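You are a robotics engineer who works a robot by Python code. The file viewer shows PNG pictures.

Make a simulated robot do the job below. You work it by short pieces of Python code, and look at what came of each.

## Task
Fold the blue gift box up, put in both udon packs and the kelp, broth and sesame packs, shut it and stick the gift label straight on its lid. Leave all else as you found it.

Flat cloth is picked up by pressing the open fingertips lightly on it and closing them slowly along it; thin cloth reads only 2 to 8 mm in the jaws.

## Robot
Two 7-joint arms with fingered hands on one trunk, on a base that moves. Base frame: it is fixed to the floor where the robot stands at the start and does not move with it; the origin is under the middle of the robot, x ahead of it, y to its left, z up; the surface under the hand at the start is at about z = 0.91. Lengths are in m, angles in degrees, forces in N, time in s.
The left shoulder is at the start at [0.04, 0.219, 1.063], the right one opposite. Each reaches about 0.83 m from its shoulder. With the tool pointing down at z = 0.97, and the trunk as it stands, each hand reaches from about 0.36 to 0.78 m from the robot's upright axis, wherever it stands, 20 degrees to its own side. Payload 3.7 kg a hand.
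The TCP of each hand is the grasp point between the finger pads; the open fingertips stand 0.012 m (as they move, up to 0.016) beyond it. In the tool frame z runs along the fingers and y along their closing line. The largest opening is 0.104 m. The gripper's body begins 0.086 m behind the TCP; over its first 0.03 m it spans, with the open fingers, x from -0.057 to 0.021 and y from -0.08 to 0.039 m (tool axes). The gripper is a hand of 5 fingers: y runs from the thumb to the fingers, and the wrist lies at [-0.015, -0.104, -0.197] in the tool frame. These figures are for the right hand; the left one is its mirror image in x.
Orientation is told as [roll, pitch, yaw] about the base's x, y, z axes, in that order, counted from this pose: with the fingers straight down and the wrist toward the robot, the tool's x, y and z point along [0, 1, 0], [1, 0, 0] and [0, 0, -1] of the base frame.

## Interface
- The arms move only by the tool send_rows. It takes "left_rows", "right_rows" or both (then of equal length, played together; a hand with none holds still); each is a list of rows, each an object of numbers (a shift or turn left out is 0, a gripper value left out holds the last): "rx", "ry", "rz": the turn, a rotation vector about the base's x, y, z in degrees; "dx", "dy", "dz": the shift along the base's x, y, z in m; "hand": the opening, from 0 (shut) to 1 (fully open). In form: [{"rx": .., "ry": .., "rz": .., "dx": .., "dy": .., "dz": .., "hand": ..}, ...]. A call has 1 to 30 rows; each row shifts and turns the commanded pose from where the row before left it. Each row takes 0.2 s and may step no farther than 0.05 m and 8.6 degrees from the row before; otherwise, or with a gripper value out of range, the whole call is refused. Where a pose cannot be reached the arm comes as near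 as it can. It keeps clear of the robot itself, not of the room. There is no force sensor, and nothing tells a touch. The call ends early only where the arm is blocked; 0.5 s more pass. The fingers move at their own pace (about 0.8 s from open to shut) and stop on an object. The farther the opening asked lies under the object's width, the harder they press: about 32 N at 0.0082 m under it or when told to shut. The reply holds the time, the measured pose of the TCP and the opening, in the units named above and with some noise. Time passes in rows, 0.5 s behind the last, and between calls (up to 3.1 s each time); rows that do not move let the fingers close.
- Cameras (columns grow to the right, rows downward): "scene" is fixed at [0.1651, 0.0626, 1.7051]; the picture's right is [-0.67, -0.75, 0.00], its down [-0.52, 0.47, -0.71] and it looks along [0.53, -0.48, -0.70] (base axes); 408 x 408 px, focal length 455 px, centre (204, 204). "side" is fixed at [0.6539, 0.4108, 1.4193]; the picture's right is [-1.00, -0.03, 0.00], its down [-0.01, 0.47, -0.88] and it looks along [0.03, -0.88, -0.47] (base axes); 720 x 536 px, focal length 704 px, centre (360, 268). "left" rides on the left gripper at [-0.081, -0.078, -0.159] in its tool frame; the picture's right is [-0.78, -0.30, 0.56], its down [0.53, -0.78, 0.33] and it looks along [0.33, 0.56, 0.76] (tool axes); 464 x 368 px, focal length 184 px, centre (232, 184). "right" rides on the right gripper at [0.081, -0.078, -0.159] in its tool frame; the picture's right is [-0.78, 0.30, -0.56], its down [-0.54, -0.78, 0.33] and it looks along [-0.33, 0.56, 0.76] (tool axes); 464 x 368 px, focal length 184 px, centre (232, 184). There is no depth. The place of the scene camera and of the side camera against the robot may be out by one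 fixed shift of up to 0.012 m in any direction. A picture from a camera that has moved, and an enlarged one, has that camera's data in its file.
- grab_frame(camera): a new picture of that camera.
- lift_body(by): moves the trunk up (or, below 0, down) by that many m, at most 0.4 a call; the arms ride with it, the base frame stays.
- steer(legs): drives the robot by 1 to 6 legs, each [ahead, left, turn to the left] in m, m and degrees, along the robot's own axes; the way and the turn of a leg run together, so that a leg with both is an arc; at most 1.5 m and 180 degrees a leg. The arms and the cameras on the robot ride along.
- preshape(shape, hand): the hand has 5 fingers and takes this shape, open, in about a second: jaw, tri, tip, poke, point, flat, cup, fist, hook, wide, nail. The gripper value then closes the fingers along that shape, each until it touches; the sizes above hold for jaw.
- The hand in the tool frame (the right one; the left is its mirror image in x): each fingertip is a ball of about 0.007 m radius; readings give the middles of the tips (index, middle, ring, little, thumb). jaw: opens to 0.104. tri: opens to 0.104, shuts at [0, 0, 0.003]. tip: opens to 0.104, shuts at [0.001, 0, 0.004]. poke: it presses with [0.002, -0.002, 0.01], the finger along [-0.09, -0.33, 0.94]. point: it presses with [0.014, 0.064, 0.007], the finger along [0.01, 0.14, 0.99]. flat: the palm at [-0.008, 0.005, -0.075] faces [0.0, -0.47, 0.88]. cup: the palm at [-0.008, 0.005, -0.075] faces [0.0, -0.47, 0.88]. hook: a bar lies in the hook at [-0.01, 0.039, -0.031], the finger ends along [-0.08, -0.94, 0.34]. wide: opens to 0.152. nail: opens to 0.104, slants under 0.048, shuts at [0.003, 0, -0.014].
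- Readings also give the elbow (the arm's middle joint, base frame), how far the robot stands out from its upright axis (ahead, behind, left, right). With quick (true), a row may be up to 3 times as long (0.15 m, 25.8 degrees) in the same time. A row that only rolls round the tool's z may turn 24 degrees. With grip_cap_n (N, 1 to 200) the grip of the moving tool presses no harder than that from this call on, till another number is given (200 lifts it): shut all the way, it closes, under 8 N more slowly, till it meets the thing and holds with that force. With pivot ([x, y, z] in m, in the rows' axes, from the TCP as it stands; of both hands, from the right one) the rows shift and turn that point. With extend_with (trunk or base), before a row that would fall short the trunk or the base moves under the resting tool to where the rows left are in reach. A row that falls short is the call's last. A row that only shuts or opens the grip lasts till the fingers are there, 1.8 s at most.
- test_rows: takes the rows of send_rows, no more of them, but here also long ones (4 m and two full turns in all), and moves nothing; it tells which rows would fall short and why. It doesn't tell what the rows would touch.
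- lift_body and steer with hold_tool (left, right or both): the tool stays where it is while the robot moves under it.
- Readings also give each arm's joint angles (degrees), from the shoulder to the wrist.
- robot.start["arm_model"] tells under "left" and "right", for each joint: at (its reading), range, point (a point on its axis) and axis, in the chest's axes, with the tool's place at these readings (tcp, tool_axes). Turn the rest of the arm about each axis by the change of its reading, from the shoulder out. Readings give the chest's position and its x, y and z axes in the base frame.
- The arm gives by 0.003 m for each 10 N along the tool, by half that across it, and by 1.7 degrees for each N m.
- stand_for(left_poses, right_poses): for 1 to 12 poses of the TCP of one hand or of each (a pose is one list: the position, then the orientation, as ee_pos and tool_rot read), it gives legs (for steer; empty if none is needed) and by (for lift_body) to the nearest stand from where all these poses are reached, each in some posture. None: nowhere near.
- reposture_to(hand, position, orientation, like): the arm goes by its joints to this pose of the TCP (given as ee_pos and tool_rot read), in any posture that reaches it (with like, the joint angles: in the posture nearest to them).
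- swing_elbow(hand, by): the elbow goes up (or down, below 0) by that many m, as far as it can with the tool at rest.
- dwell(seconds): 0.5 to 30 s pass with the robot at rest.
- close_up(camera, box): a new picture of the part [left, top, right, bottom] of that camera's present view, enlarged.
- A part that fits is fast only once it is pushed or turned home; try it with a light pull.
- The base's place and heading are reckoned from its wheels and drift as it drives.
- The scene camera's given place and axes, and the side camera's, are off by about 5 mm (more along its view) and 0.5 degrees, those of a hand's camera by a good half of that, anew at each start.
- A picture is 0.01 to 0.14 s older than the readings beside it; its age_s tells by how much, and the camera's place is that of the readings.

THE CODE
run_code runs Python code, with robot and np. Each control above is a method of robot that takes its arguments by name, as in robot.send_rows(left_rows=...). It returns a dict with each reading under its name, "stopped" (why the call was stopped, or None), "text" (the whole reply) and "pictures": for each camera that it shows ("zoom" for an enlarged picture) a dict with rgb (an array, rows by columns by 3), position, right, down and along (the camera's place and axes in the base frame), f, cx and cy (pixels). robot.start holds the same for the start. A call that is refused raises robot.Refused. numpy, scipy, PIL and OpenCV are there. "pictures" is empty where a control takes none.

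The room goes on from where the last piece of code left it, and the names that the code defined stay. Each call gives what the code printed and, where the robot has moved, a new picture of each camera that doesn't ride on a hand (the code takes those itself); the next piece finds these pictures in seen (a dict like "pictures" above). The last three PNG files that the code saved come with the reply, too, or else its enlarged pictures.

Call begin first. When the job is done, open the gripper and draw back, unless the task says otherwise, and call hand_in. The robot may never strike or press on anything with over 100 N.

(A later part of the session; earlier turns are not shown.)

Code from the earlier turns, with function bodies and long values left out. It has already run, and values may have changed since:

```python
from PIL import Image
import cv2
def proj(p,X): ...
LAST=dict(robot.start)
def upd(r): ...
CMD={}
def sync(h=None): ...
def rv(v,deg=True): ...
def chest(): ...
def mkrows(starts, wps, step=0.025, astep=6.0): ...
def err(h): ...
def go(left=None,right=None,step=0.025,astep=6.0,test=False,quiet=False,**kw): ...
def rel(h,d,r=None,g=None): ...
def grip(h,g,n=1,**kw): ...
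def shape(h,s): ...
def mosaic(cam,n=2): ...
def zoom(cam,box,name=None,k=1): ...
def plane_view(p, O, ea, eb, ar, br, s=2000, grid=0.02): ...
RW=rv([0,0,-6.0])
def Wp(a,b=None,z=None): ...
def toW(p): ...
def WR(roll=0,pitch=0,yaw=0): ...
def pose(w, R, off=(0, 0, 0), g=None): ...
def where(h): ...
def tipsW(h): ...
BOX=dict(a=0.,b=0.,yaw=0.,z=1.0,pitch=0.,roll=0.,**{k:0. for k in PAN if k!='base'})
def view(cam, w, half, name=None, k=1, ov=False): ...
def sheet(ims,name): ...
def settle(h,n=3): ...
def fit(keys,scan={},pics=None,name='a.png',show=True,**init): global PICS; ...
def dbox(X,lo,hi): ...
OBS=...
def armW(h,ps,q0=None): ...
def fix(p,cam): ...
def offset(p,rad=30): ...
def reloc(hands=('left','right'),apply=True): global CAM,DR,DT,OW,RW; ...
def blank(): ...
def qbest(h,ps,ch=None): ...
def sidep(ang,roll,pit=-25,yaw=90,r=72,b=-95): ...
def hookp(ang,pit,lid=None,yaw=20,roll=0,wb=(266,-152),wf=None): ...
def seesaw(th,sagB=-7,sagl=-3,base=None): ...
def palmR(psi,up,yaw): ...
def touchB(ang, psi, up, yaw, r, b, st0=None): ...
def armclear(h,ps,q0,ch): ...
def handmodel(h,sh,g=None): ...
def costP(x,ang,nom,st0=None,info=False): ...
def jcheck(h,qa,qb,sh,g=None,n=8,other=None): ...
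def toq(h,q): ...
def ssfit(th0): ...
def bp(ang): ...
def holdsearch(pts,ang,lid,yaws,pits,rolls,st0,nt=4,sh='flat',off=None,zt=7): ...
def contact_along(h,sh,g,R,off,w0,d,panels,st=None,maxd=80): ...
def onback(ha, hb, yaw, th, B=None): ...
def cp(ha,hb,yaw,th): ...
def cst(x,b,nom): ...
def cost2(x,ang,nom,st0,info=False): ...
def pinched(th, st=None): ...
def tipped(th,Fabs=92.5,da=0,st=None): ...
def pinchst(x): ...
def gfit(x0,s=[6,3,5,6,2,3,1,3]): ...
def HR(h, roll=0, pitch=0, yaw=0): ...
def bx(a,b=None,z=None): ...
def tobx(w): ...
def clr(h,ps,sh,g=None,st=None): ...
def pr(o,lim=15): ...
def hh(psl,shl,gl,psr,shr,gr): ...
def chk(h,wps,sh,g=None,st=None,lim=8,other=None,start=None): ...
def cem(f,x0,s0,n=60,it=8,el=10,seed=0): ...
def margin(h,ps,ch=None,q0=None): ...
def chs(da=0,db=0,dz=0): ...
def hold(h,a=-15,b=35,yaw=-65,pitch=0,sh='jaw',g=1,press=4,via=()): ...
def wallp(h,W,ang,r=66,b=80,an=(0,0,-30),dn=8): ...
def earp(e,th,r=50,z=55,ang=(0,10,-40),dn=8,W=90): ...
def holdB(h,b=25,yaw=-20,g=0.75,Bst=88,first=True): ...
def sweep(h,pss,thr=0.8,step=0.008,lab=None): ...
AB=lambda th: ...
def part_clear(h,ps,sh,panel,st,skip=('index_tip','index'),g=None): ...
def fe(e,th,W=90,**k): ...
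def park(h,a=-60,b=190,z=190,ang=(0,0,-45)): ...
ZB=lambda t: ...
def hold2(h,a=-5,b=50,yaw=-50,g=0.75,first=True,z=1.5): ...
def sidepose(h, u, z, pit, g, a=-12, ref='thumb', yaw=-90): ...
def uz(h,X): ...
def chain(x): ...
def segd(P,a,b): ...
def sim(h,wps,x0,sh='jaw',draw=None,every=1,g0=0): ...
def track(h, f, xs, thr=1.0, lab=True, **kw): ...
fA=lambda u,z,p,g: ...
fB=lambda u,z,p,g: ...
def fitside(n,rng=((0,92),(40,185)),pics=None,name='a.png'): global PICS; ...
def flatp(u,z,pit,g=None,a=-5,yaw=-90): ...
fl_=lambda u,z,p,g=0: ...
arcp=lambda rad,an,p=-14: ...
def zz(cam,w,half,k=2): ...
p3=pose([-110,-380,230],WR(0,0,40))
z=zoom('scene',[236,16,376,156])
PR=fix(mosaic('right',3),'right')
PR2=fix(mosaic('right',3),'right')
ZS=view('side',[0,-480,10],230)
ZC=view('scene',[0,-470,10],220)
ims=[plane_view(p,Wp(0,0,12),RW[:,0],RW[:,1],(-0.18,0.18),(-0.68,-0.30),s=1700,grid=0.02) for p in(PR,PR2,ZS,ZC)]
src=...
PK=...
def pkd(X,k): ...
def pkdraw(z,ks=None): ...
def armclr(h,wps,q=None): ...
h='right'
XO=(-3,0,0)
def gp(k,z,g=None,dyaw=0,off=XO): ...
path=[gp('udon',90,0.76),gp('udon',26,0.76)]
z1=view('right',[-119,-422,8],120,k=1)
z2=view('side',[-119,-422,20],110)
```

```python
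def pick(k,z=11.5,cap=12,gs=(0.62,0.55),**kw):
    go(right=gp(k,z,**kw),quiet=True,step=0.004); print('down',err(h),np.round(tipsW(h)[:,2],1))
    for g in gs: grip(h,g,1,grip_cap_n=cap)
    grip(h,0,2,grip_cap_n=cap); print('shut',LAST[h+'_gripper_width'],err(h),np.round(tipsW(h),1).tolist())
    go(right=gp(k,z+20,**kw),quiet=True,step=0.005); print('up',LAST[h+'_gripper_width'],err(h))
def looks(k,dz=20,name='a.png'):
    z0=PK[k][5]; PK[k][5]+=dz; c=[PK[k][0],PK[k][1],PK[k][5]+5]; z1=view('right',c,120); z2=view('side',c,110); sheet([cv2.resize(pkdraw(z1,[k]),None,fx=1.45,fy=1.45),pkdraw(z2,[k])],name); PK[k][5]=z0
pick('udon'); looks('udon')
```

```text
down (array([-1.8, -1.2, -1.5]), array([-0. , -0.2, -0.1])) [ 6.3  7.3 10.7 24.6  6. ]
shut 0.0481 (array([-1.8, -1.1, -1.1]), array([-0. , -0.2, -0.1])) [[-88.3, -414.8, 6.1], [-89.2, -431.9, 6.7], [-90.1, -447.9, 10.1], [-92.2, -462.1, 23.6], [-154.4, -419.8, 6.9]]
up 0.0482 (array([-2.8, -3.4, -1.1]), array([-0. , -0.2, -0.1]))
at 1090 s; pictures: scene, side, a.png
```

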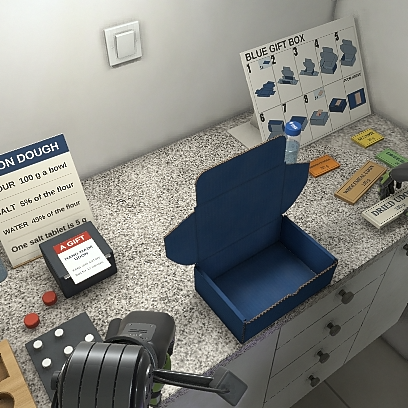

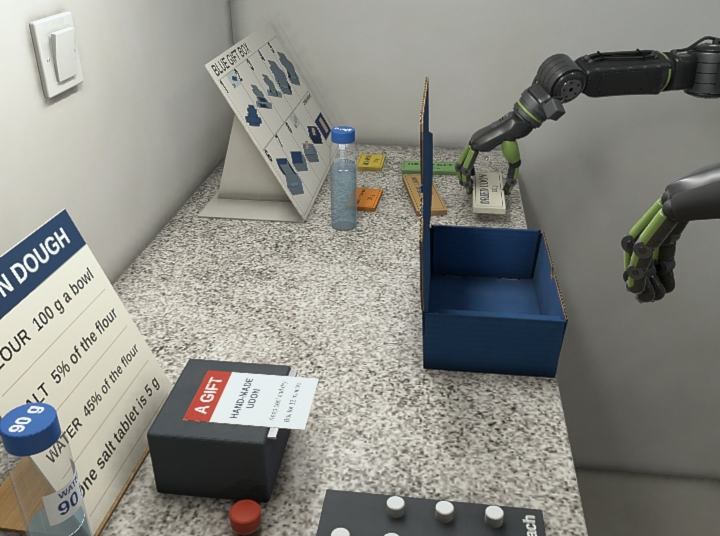

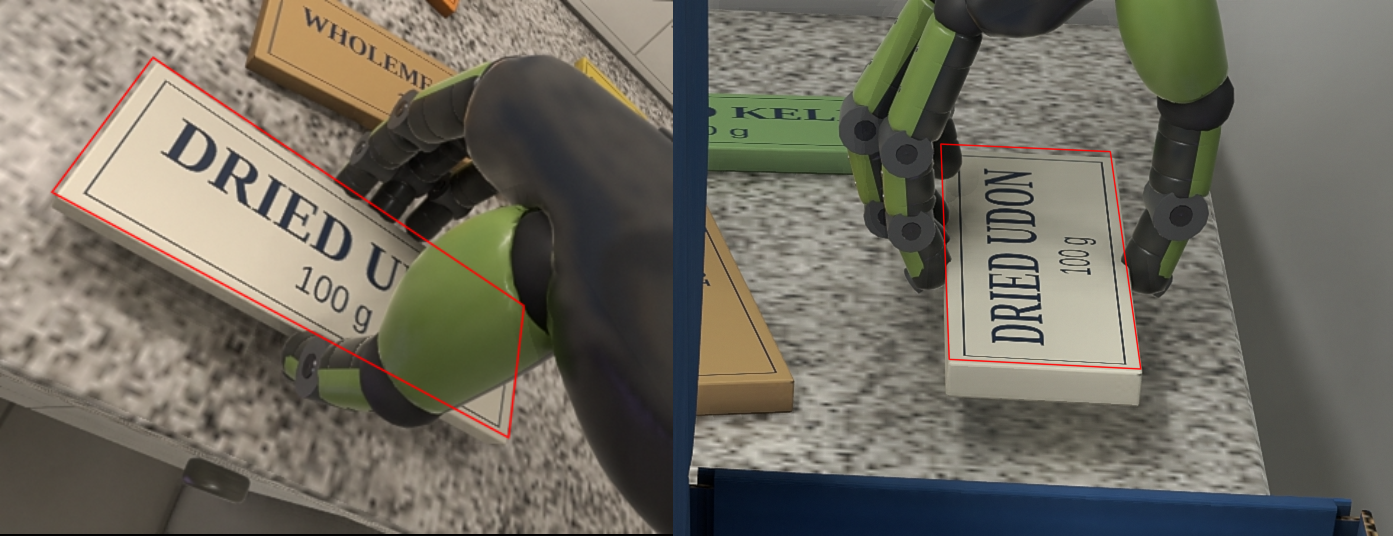

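```python
def put(k,a,b,z0,yaw=0,zg=11.5,off=XO,gopen=(0.56,0.62),via=(),sh='jaw',gchk=0.62,pyaw=0):
    R=WR(0,0,BOX['yaw']+yaw); P=lambda z,da=0:pose(bx(a+da,b,z),R,off)
    up=(CMD[h][0]*[1,1,0]+[0,0,Wp(0,0,135)[2]],CMD[h][1]); path=[up,*via,P(135,-8),P(100,-3),P(z0+zg+12)]
    PK[k][5]=-500; chk(h,path,sh,gchk,lim=12); print(armclr(h,path))
    go(right=path,quiet=True,step=0.02); e0=err(h)[0]; print('above',err(h))
    go(right=P(z0+zg+0.3),quiet=True,step=0.004); print('down',err(h),LAST[h+'_gripper_width'])
    for g in gopen: grip(h,g,2)
    go(right=[P(z0+zg+14),P(100,-4),P(150,-15)],quiet=True,step=0.015)
    w=bx(a,b,0); PK[k][:3]=[w[0],w[1],BOX['yaw']+pyaw]; PK[k][5]=z0
def lookbox(name='a.png'):
    c=bx(0,0,25); zs=[view('right',c,150),view('scene',c,150),view('side',c,150)]
    sheet([cv2.resize(pkdraw(z),None,fx=536/z['rgb'].shape[0],fy=536/z['rgb'].shape[0]) for z in zs],name)
put('udon',4,0,2); lookbox()
```

```text
path right {} ik 0.2 [ 73.  18. -76. 102.  39. -92.  75.] 
{}
above (array([-0.4, -2.5, -2.2]), array([ 0.2, -0.3, -0.3]))
down (array([-1.8, -1.2, -0. ]), array([ 0.2, -0.2, -0.3])) 0.0492
at 1104 s; pictures: scene, side, a.png
```

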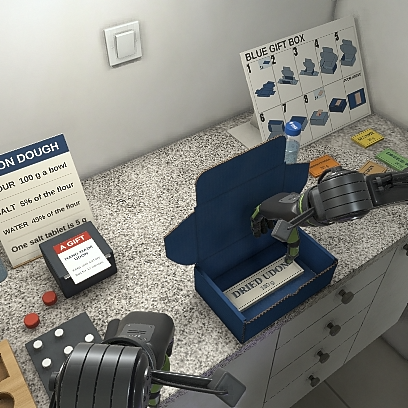

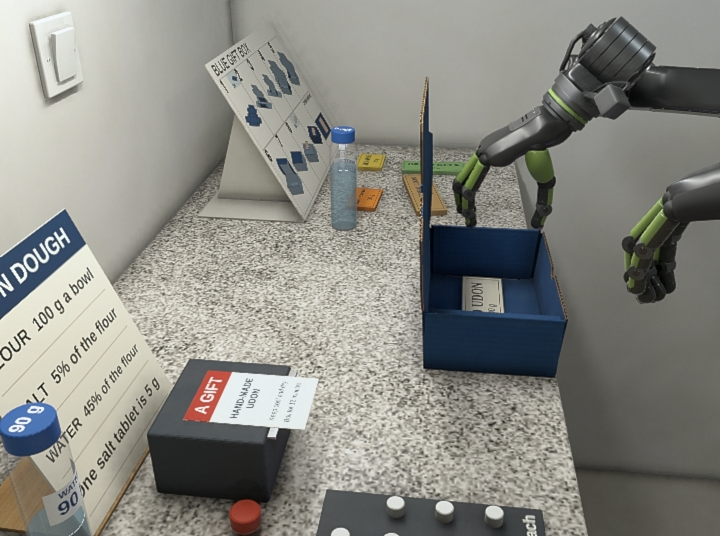

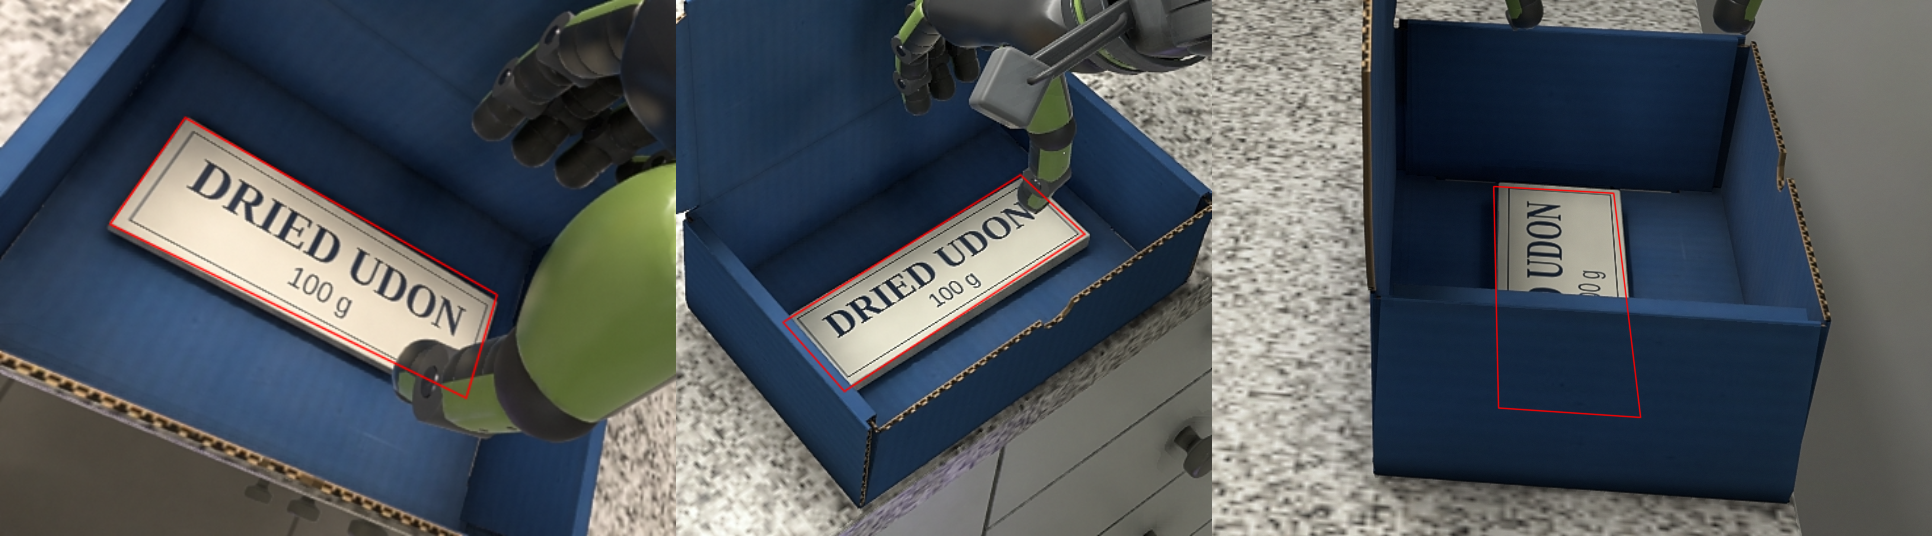

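```python
VIA=pose([-120,-290,140],WR(0,0,5),XO)
path=[VIA+(),gp('whole',100,0.76),gp('whole',24,0.76)]; chk(h,path,'jaw',0.76,lim=20); print(armclr(h,path),round(margin(h,path[-1])[0]))
go(right=path,quiet=True); settle(h,6); go(right=gp('whole',22),quiet=True)
pick('whole'); looks('whole')
```

```text
path right {'counter': (13, 'index_tip'), 'packs': (14, 'thumb_tip')} ik 0.2 [ 68.  58. -60.  68.  79. -59.  -7.] 
{} 63
down (array([ 0.8, -0.4, -0.5]), array([-0.1, -0. , -0.1])) [ 6.4  6.9 11.3 26.   8.4]
shut 0.0492 (array([ 0.4, -0.7, -0.6]), array([-0.1, -0. , -0.1])) [[23.1, -428.0, 6.9], [26.8, -444.5, 7.2], [29.8, -461.1, 11.4], [28.5, -476.2, 22.9], [-39.9, -447.0, 7.5]]
up 0.0492 (array([0.7, 0.2, 1.4]), array([-0.1, -0. , -0.1]))
at 1118 s; pictures: scene, side, a.png
```

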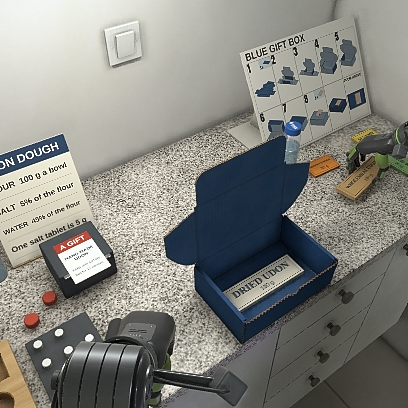

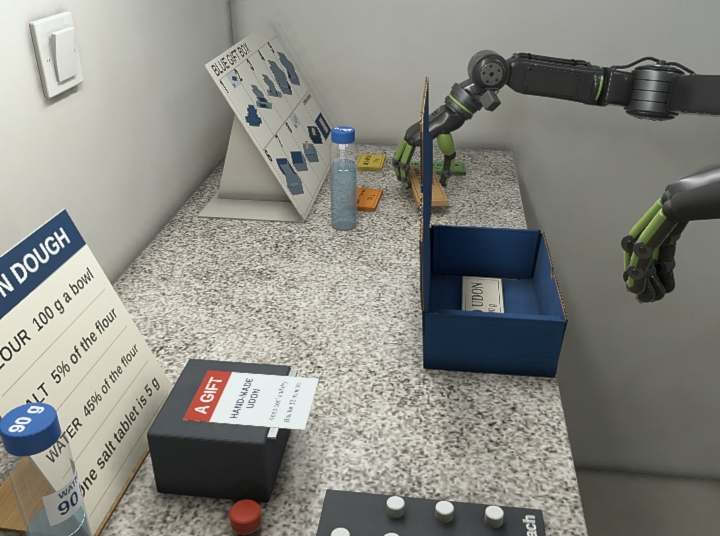

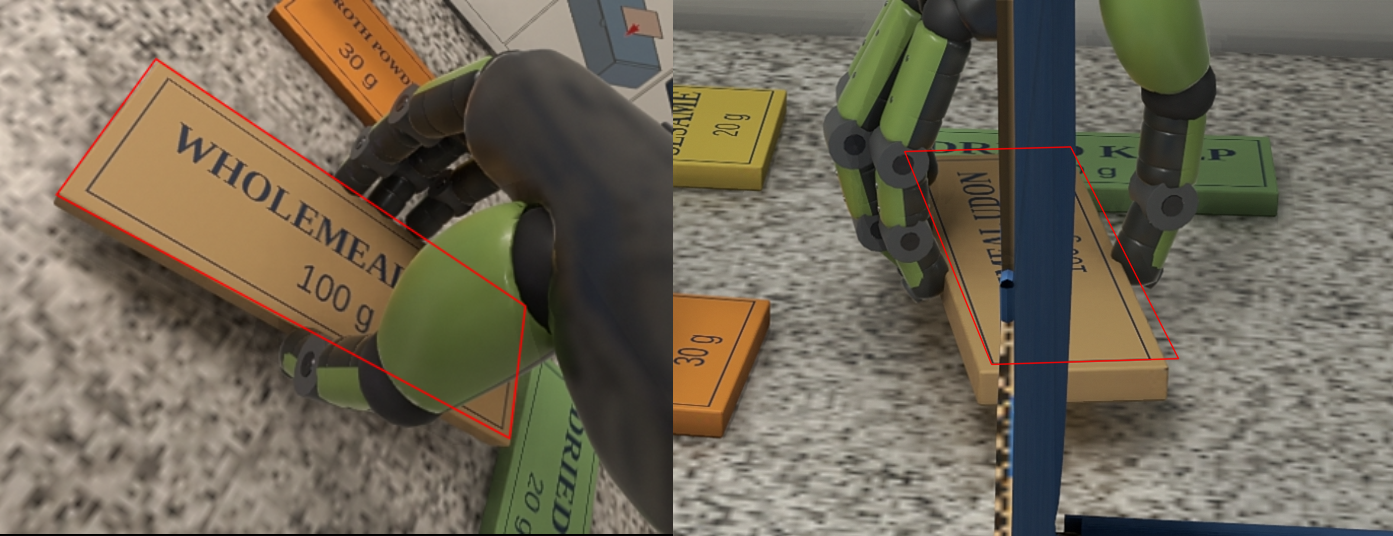

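```python
VIA2=pose([-120,-360,135],WR(0,0,2),XO)
put('whole',3,0,13,via=[VIA2]); lookbox()
# stands for the three far packs
PS={'kelp':pose([-21.8,-580,30],WR(0,0,2.6),(0,0,-14)),'broth':gp('broth',12),'sesame':gp('sesame',12),'box0':pose(bx(3,45,50),WR(0,0,0),XO),'box90':pose(bx(3,0,30),WR(0,0,88),(0,0,-14))}
print(np.round(toW(chest()[0])))
for da,db in((0,0),(40,-60),(70,-60),(70,-100),(70,-140),(40,-140)):
    o={k:margin(h,ps,chs(da,db,0)) for k,ps in PS.items()}
    print(da,db,{k:(round(v[0]),round(v[1][3])) for k,v in o.items()})
```

```text
path right {} ik 0.2 [ 77.  19. -78. 102.  43. -92.  76.] 
{}
above (array([-0. ,  0.3, -1.7]), array([0.4, 0.1, 0.1]))
down (array([-0.2,  0.3,  0.8]), array([ 0.4, -0.2,  0.2])) 0.0492
[-607.  -10.  250.]
0 0 {'kelp': (41, 43), 'broth': (31, 33), 'sesame': (-77, 20), 'box0': (34, 97), 'box90': (49, 80)}
40 -60 {'kelp': (62, 73), 'broth': (59, 63), 'sesame': (-17, 20), 'box0': (25, 95), 'box90': (44, 87)}
70 -60 {'kelp': (62, 81), 'broth': (58, 74), 'sesame': (23, 25), 'box0': (25, 101), 'box90': (46, 95)}
70 -100 {'kelp': (56, 88), 'broth': (58, 77), 'sesame': (41, 43), 'box0': (18, 93), 'box90': (39, 90)}
70 -140 {'kelp': (49, 95), 'broth': (57, 78), 'sesame': (51, 53), 'box0': (10, 84), 'box90': (33, 85)}
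40 -140 {'kelp': (57, 87), 'broth': (58, 68), 'sesame': (35, 37), 'box0': (10, 78), 'box90': (30, 77)}
at 1133 s; pictures: scene, side, a.png
```

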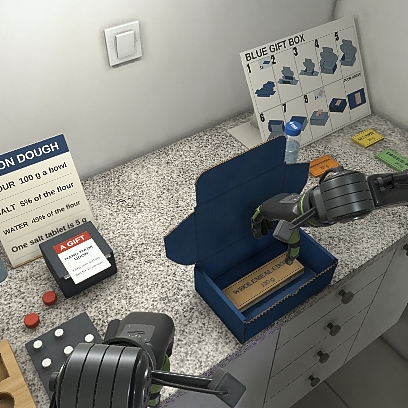

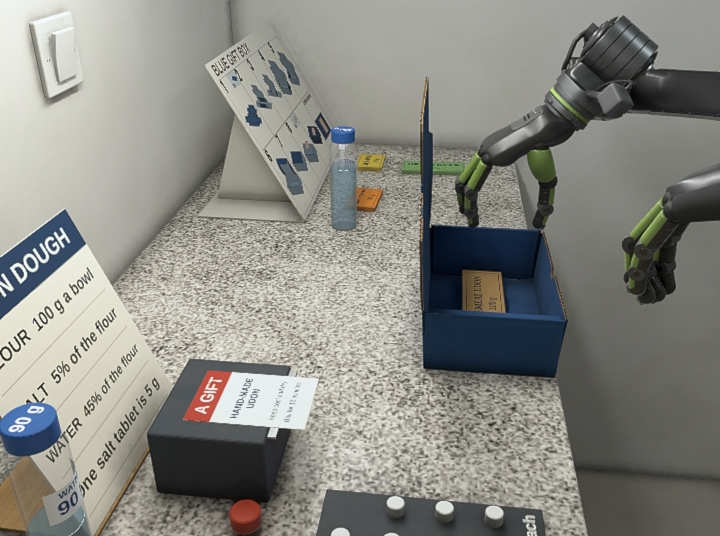

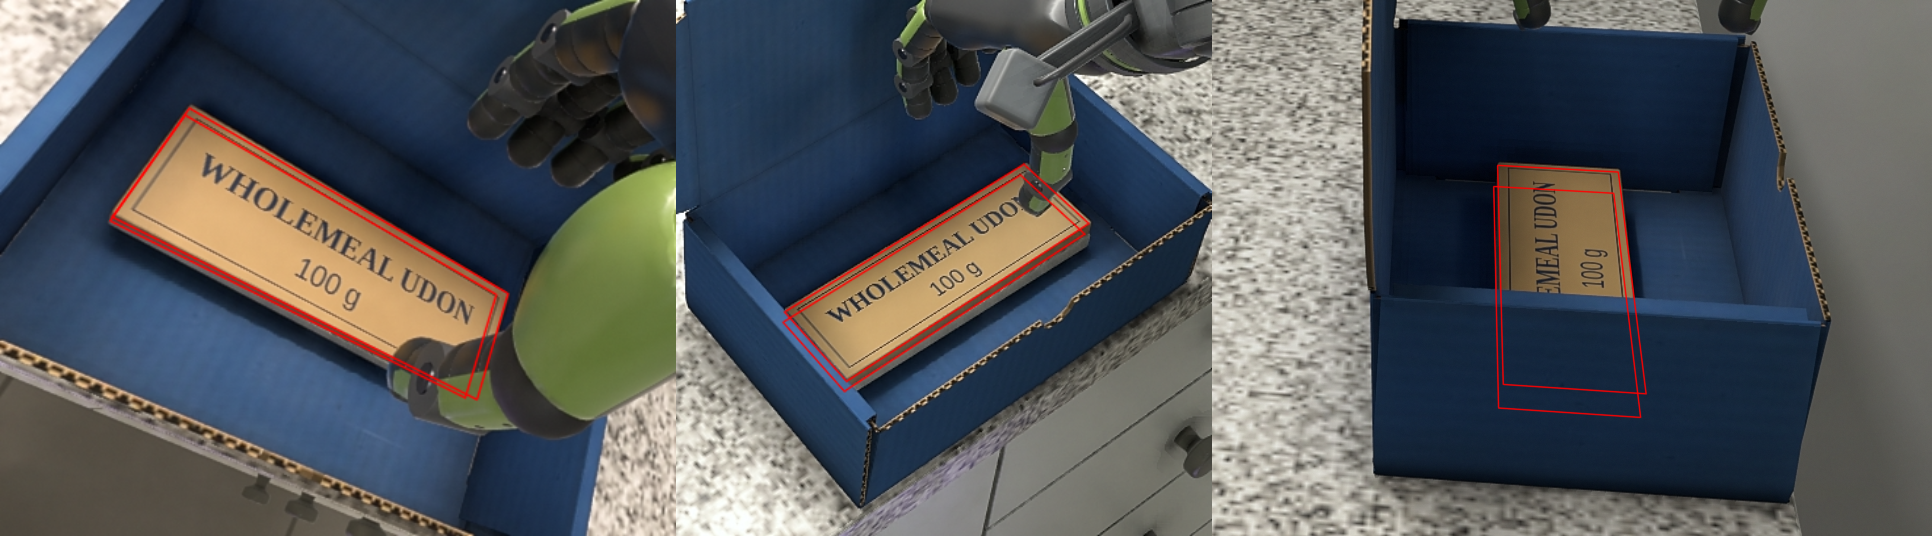

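```python
go(right=[VIA,pose([-60,-520,120],WR(0,0,2.6))],quiet=True)
shape(h,'wide'); upd(robot.dwell(seconds=1))
for g in(1,0.95,0.9,0.85,0.8):
    grip(h,g,3,grip_cap_n=12); T_=np.mean([upd(robot.dwell(seconds=0.5))[h+'_fingertips'] for _ in range(3)],0); print(g,LAST[h+'_gripper_width'],np.round(T_*1000).tolist())
grip(h,0.95,2); settle(h,6)
PR=fix(mosaic('right',3),'right'); im=plane_view(PR,Wp(0,0,11),RW[:,0],RW[:,1],(-0.12,0.18),(-0.68,-0.33),s=2000,grid=0.02); Image.fromarray(im).save('a.png'); where(h); print(np.round(toW(LAST['right_elbow'])))
```

```text
1 0.1517 [[6.0, 83.0, -14.0], [-11.0, 84.0, -13.0], [-27.0, 83.0, -17.0], [-46.0, 78.0, -37.0], [1.0, -83.0, -16.0]]
0.95 0.1439 [[6.0, 78.0, -11.0], [-11.0, 79.0, -9.0], [-28.0, 80.0, -14.0], [-44.0, 74.0, -32.0], [-0.0, -80.0, -10.0]]
0.9 0.1366 [[6.0, 74.0, -7.0], [-12.0, 75.0, -6.0], [-26.0, 76.0, -11.0], [-44.0, 71.0, -30.0], [-0.0, -76.0, -8.0]]
0.85 0.1293 [[7.0, 72.0, -5.0], [-11.0, 72.0, -4.0], [-27.0, 72.0, -8.0], [-44.0, 69.0, -28.0], [-0.0, -73.0, -5.0]]
0.8 0.1227 [[7.0, 67.0, -2.0], [-11.0, 68.0, -1.0], [-27.0, 69.0, -5.0], [-44.0, 66.0, -25.0], [0.0, -68.0, -4.0]]
right W [ -58.4 -517.1  119.4] [ 0.3 -0.1  2.4] err [0. 0. 0.] [0. 0. 0.] q [76.1, 68.0, -55.3, 72.6, 79.6, -71.8, -2.0] w 0.1457
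[-445. -522.  225.]
at 1159 s; pictures: scene, side, a.png
```

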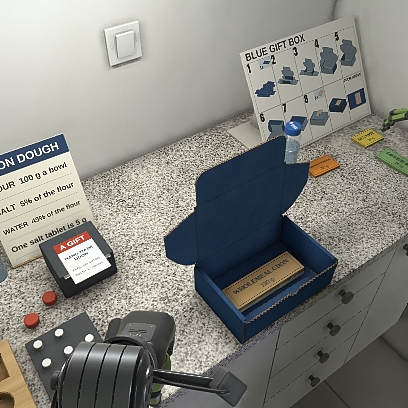

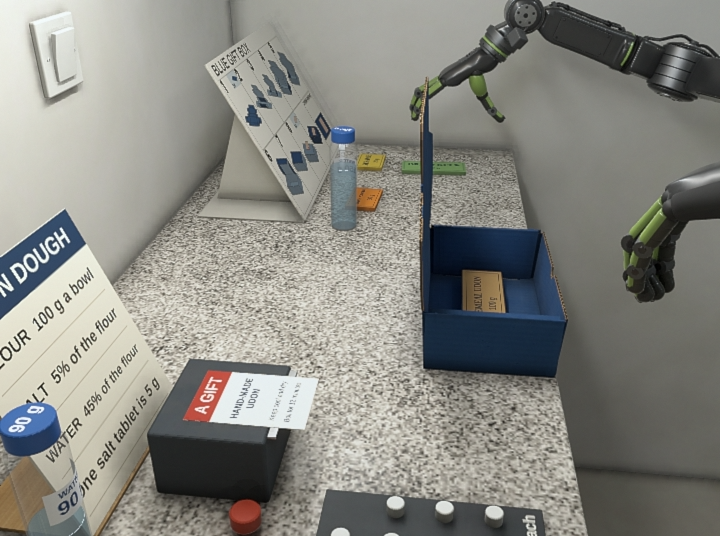

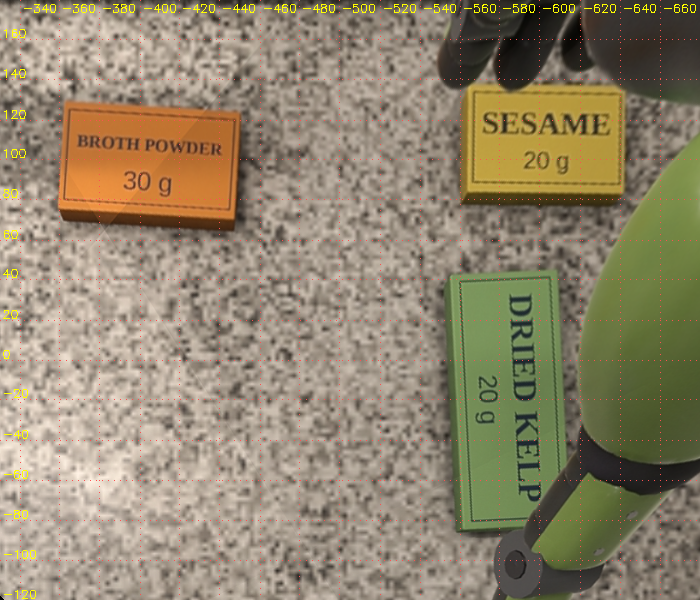

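```python
PK['kelp'][:2]=[-20.5,-584.7]; PK['sesame'][:2]=[110,-603]; PK['broth'][:3]=[99.5,-405.5,-2.5]
KO=(-10,0,0); kw=dict(dyaw=90,off=KO)
path=[gp('kelp',70,0.98,**kw),gp('kelp',16,0.98,**kw)]; chk(h,path,'wide',None,lim=30); print(armclr(h,path),round(margin(h,path[-1])[0]))
go(right=path,quiet=True,step=0.015); print(np.round(tipsW(h)),err(h))
pick('kelp',z=3.5,cap=8,gs=(0.92,0.87),**kw); looks('kelp')
```

```text
path right {'counter': (22, 'middle_tip'), 'packs': (19, 'middle_tip')} ik 0.1 [ 70.  58. -55.  45.  84. -60. -23.] 
{'wall': 76} 43
[[  58. -568.   28.]
 [  58. -586.   27.]
 [  60. -601.   31.]
 [  57. -619.   51.]
 [-105. -581.   31.]] (array([-2.2, -3. , -0.3]), array([ 0.1,  0.4, -0.2]))
down (array([-2.5, -3. , -1. ]), array([ 0.1,  0.4, -0.2])) [15.  13.5 18.1 38.1 17.4]
shut 0.1249 (array([ 0. , -2.2,  0.9]), array([ 0.1, -0.1, -0.1])) [[50.3, -567.5, 8.6], [50.4, -584.3, 7.2], [51.4, -600.9, 11.0], [43.2, -617.4, 27.7], [-90.4, -579.2, 8.1]]
up 0.1246 (array([-3. , -2. , -0.6]), array([ 0.1,  0.1, -0.2]))
at 1167 s; pictures: scene, side, a.png
```

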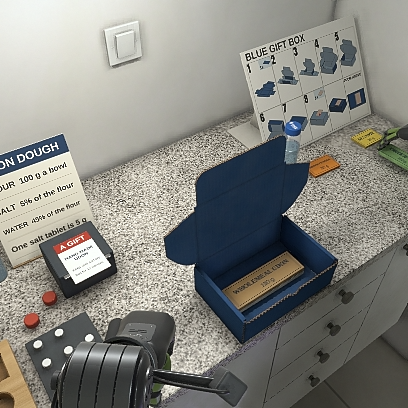

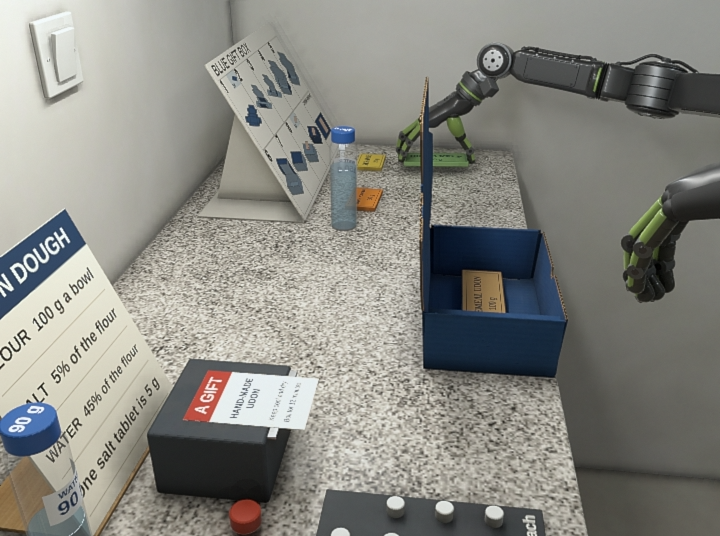

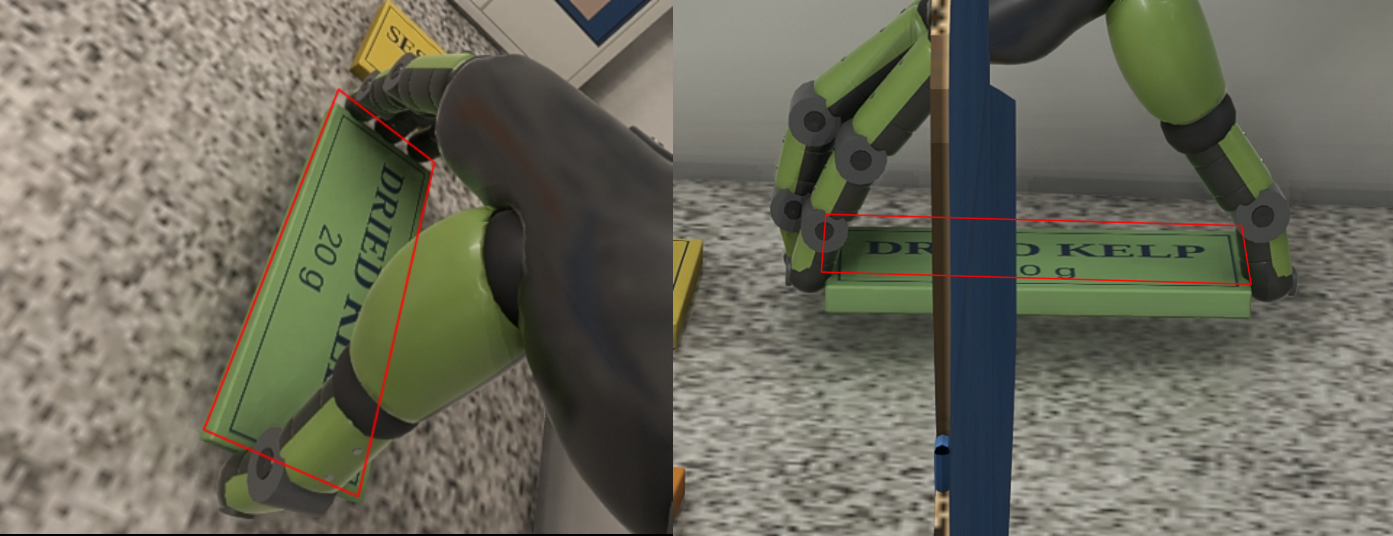

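```python
path=[pose([-70,-480,25],WR(0,0,20),KO),pose([-100,-400,25],WR(0,0,80),KO),pose([-100,-400,14],WR(0,0,80),KO)]
PK['kelp'][5]=-500; chk(h,path,'wide',None,lim=30); print(armclr(h,path))
go(right=path,quiet=True,step=0.012,astep=4); print(LAST[h+'_gripper_width'],err(h))
go(right=pose([-100,-400,5],WR(0,0,80),KO),quiet=True,step=0.003); print(err(h))
grip(h,0.9,2); grip(h,0.96,2); go(right=[pose([-100,-400,40],WR(0,0,80),KO),pose([-110,-400,110],WR(0,0,0),XO)],quiet=True)
shape(h,'jaw'); grip(h,0.76,2); settle(h,6); PK['kelp']=[-100,-400,-10,129,54,0]
PR=fix(mosaic('right',2),'right'); im=plane_view(PR,Wp(0,0,11),RW[:,0],RW[:,1],(-0.18,-0.02),(-0.50,-0.30),s=3000,grid=0.02); Image.fromarray(im).save('a.png')
```

```text
path right {'counter': (20, 'middle_tip'), 'packs': (29, 'middle_tip')} ik 0.1 [ 65.  58. -54.  65. 109. -89. -77.] 
{}
0.1241 (array([-2.1, -3.3, -0.3]), array([ 0.1, -0. , -0.1]))
(array([-1.1, -1.9,  6.7]), array([ 0.7, -0.5,  0. ]))
at 1185 s; pictures: scene, side, a.png
```

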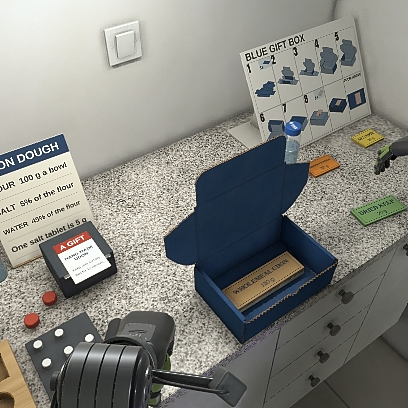

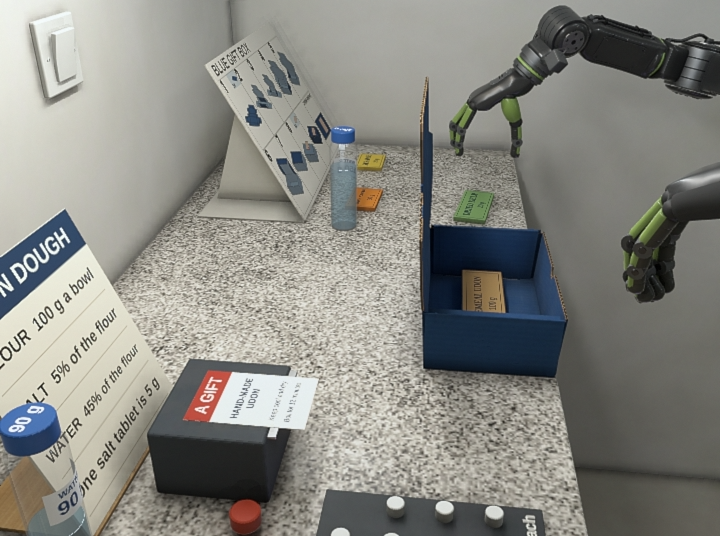

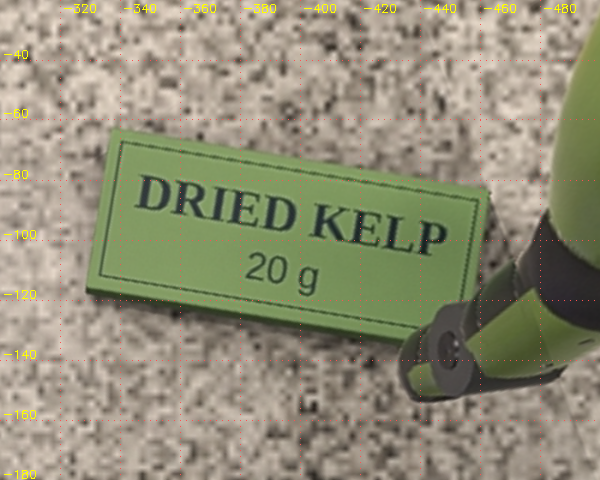

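```python
PK['kelp']=[-99,-396,-9,129,54,0]
path=[gp('kelp',60,0.76),gp('kelp',24,0.76)]; chk(h,path,'jaw',0.76,lim=20); print(armclr(h,path))
go(right=path,quiet=True); settle(h,6); go(right=gp('kelp',22),quiet=True)
pick('kelp',cap=10); looks('kelp',name='b.png')
if LAST[h+'_gripper_width']>0.044: put('kelp',3,0,24); lookbox()
```

```text
path right {'counter': (13, 'index_tip'), 'packs': (14, 'thumb_tip')} ik 0.2 [ 61.  71. -61. 105.  57. -66.  44.] 
{}
down (array([ 0.6, -0.1, -0.6]), array([-0.2, -0. , -0.2])) [ 6.8  7.2 10.9 24.9  8.5]
shut 0.0492 (array([ 0.6, -0.3, -0.4]), array([-0.3, -0. , -0.2])) [[-65.6, -392.3, 7.3], [-68.1, -409.1, 7.2], [-72.6, -424.5, 9.9], [-76.0, -440.9, 24.0], [-130.3, -386.4, 7.7]]
up 0.049 (array([0.4, 1.5, 0.9]), array([-0.2, -0. , -0.2]))
path right {} ik 0.2 [ 75.  18. -74. 102.  42. -95.  73.] 
{}
above (array([-0.7, -1.9,  0.5]), array([ 0. ,  0. , -0.1]))
down (array([-1.1, -1.5,  3. ]), array([-0.1, -0.3, -0.1])) 0.0483
at 1209 s; pictures: scene, side, b.png, a.png
```

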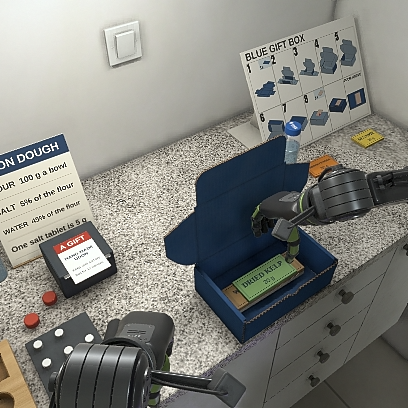

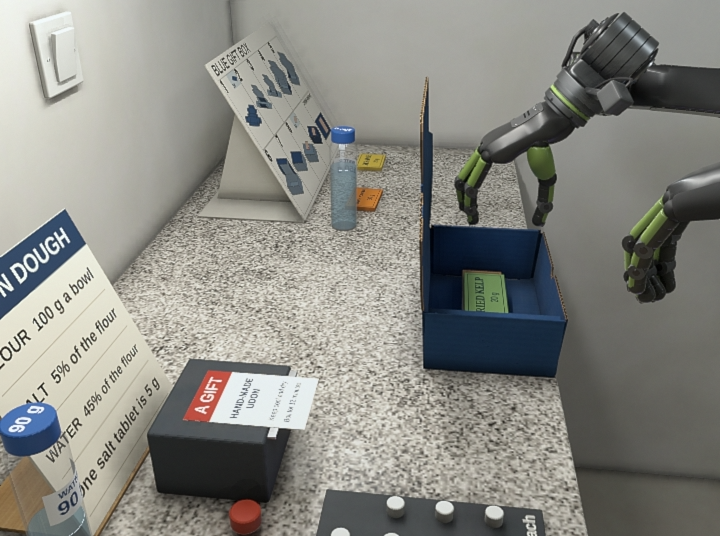

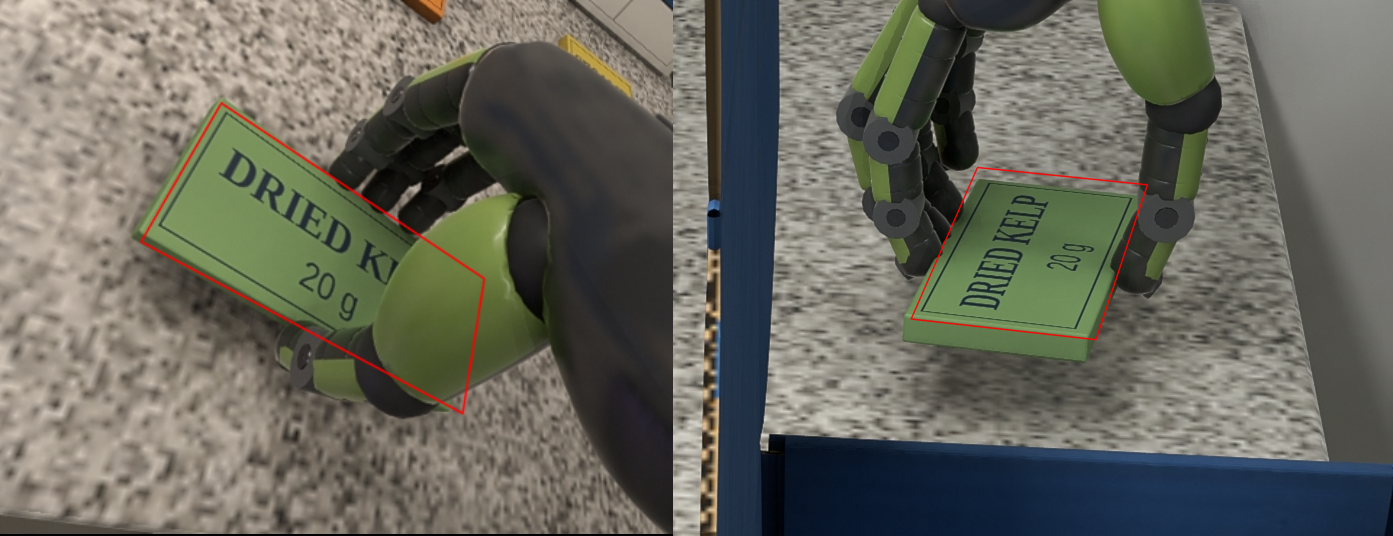

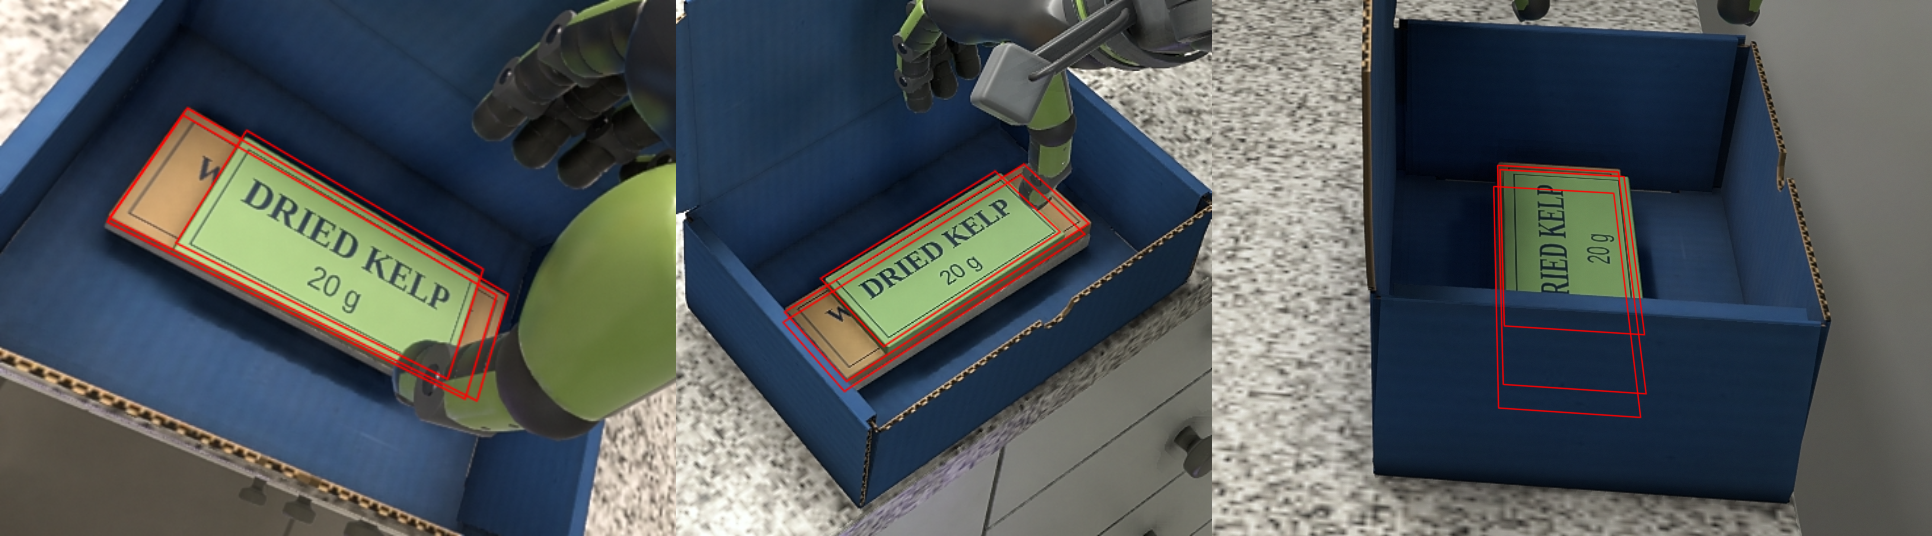

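```python
go(right=pose([-170,-170,190],WR(0,0,0),XO),quiet=True); el=toW(LAST['right_elbow']); print('elbow',np.round(el),[l for l in LAST['text'].split('\n') if 'stands out' in l])
if el[1]>-530:
    upd(robot.steer(legs=[[0.065,-0.085,0]])); print([l for l in LAST['text'].split('\n') if l and not l.startswith(('left_','right_','chest'))]); sync(); reloc(); settle('left',5); settle('right',5)
    print(np.round(toW(chest()[0])),np.round(toW(LAST['right_elbow'])))
    fit(['a','b','yaw','F','B','lid'],show=False)
    for k in('broth','sesame'):
        path=[pose([-120,-340,140],WR(0,0,0),XO),gp(k,100,0.76),gp(k,12,0.76)]; chk(h,path,'jaw',0.76,lim=40); print(armclr(h,path),round(margin(h,path[-1])[0]))
blank()
```

```text
elbow [-342. -445.  281.] ['stands out: [0.512, 0.345, 0.602, 0.502]']
['t: 1212.5', 'trunk travel left (down, up): [-0.399, 0.073]', 'robot x, y, heading: [0.0626, -0.4285, -7.1]', 'stands out: [0.511, 0.345, 0.601, 0.503]']
left n 7560 scale 1.0035 dz 1.3 shift [-2.6  1.4] rot 0.03 at [-64. -45.]
right n 13665 scale 1.0073 dz 2.5 shift [-2.7  1.1] rot -0.29 at [  70. -281.]
W correction [-2.4  1.2  0. ] -0.08 deg
[-544.  -98.  249.] [-275. -531.  281.]
BOX {'a': -103.9, 'b': -22.7, 'yaw': 1.0, 'F': 88.9, 'B': 85.9, 'FL': 94.1, 'FR': 97.3, 'BL': 94.2, 'BR': 91.5, 'lid': 1.6, 'WL': 2.6, 'WR': 1.8, 'L': 88.8, 'SL': 88.8, 'IL': 89.3, 'R': 89.4, 'SR': 89.8, 'IR': 89.9}
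path right {'counter': (1, 'index_tip'), 'card': (30, 'middle'), 'packs': (11, 'index')} ik 0.1 [ 76.  44. -73.  73.  59. -61.  33.] 
{'wall': 60} 58
path right {'counter': (1, 'index_tip'), 'card': (20, 'middle'), 'packs': (12, 'index'), 'wall': (30, 'wrist')} ik 0.2 [ 78.  44. -65.  33.  81. -56. -17.] 
{'wall': 52} 31
at 1218 s; pictures: scene, side, z.png
```

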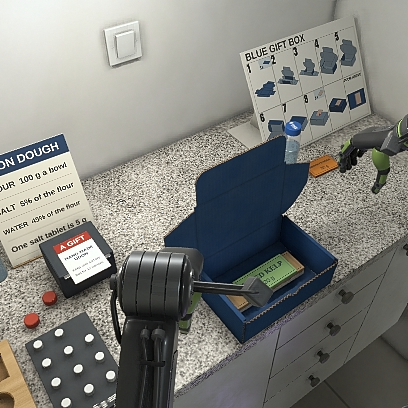

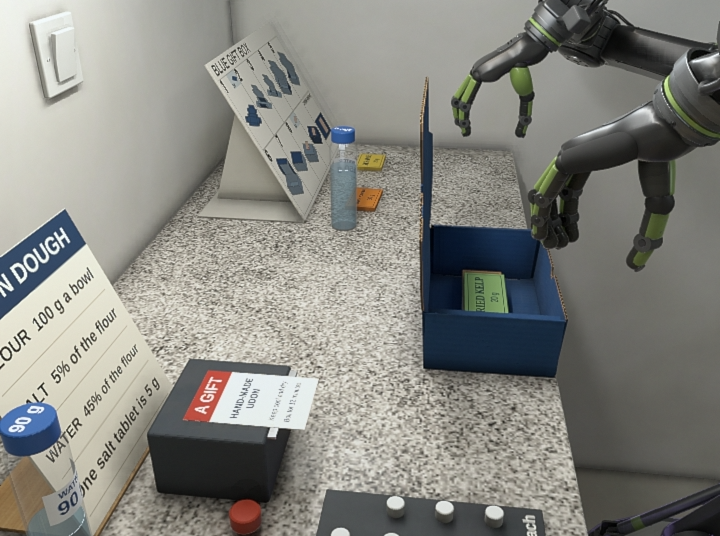

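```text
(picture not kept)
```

```python
go(left=pose([-200,330,240],WR(0,0,-30)),quiet=True)
path=[pose([-90,-370,150],WR(0,0,0),XO,0.7),gp('broth',100,0.7),gp('broth',30,0.7)]; chk(h,path,'jaw',0.7,lim=30)
go(right=path,quiet=True,step=0.02); settle(h,6); print(np.round(toW(LAST['right_elbow'])))
PR=fix(mosaic('right',2),'right'); im=plane_view(PR,Wp(0,0,10),RW[:,0],RW[:,1],(0.03,0.17),(-0.48,-0.32),s=3000,grid=0.02); Image.fromarray(im).save('a.png'); print(np.round(tipsW(h)))
```

```text
path right {'counter': (19, 'index_tip'), 'packs': (15, 'index_tip')} ik 0.2 [ 77.  44. -73.  73.  60. -63.  33.] 
[-273. -530.  199.]
[[ 143. -399.   25.]
 [ 142. -417.   25.]
 [ 141. -434.   27.]
 [ 142. -449.   42.]
 [  54. -403.   25.]]
at 1227 s; pictures: scene, side, a.png
```

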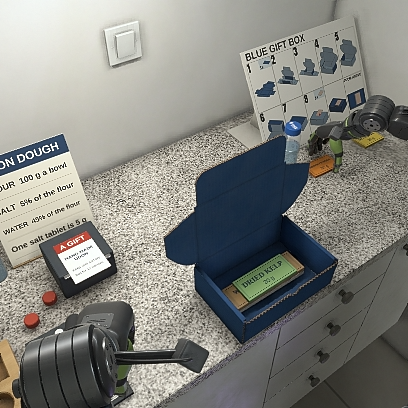

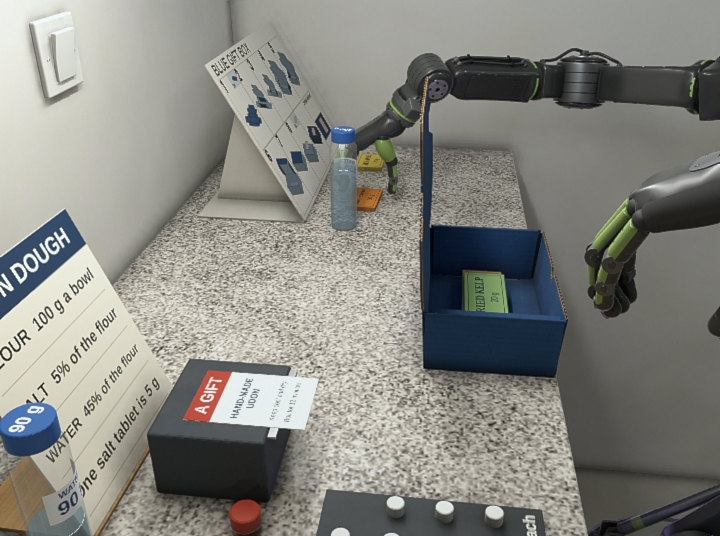

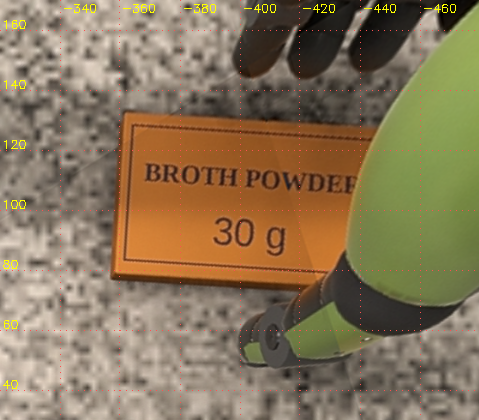

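```python
PK['broth'][:3]=[103,-403,-2.5]; go(right=gp('broth',24),quiet=True)
pick('broth',z=11.5,cap=10); looks('broth',name='b.png')
if LAST[h+'_gripper_width']>0.044:
    put('broth',3,42,34,via=[pose([-40,-390,135],WR(0,0,0),XO),pose([-110,-300,135],WR(0,0,0),XO)]); lookbox(); print(np.round(toW(LAST['right_elbow'])))
```

```text
down (array([1.1, 1.1, 1.3]), array([-0.1,  0.2, -0.1])) [ 8.9  9.3 11.3 25.9  9.7]
shut 0.0496 (array([1.2, 1.3, 1.8]), array([-0.1,  0.1, -0.1])) [[136.9, -393.7, 8.8], [135.2, -411.1, 9.0], [132.9, -427.5, 13.7], [130.8, -442.6, 26.3], [71.2, -395.7, 9.9]]
up 0.049 (array([-0.6,  1.9,  0.5]), array([-0.1,  0.2, -0.1]))
path right {} ik 0.2 [ 87.  -3. -85.  95.  50. -97.  91.] 
{'wall': 65}
above (array([-0.3,  1.5,  0.1]), array([ 0.1, -0. , -0.2]))
down (array([-1.3,  2.3,  0.5]), array([ 0. ,  0. , -0.2])) 0.0
[-204. -290.  340.]
at 1247 s; pictures: scene, side, b.png, a.png
```

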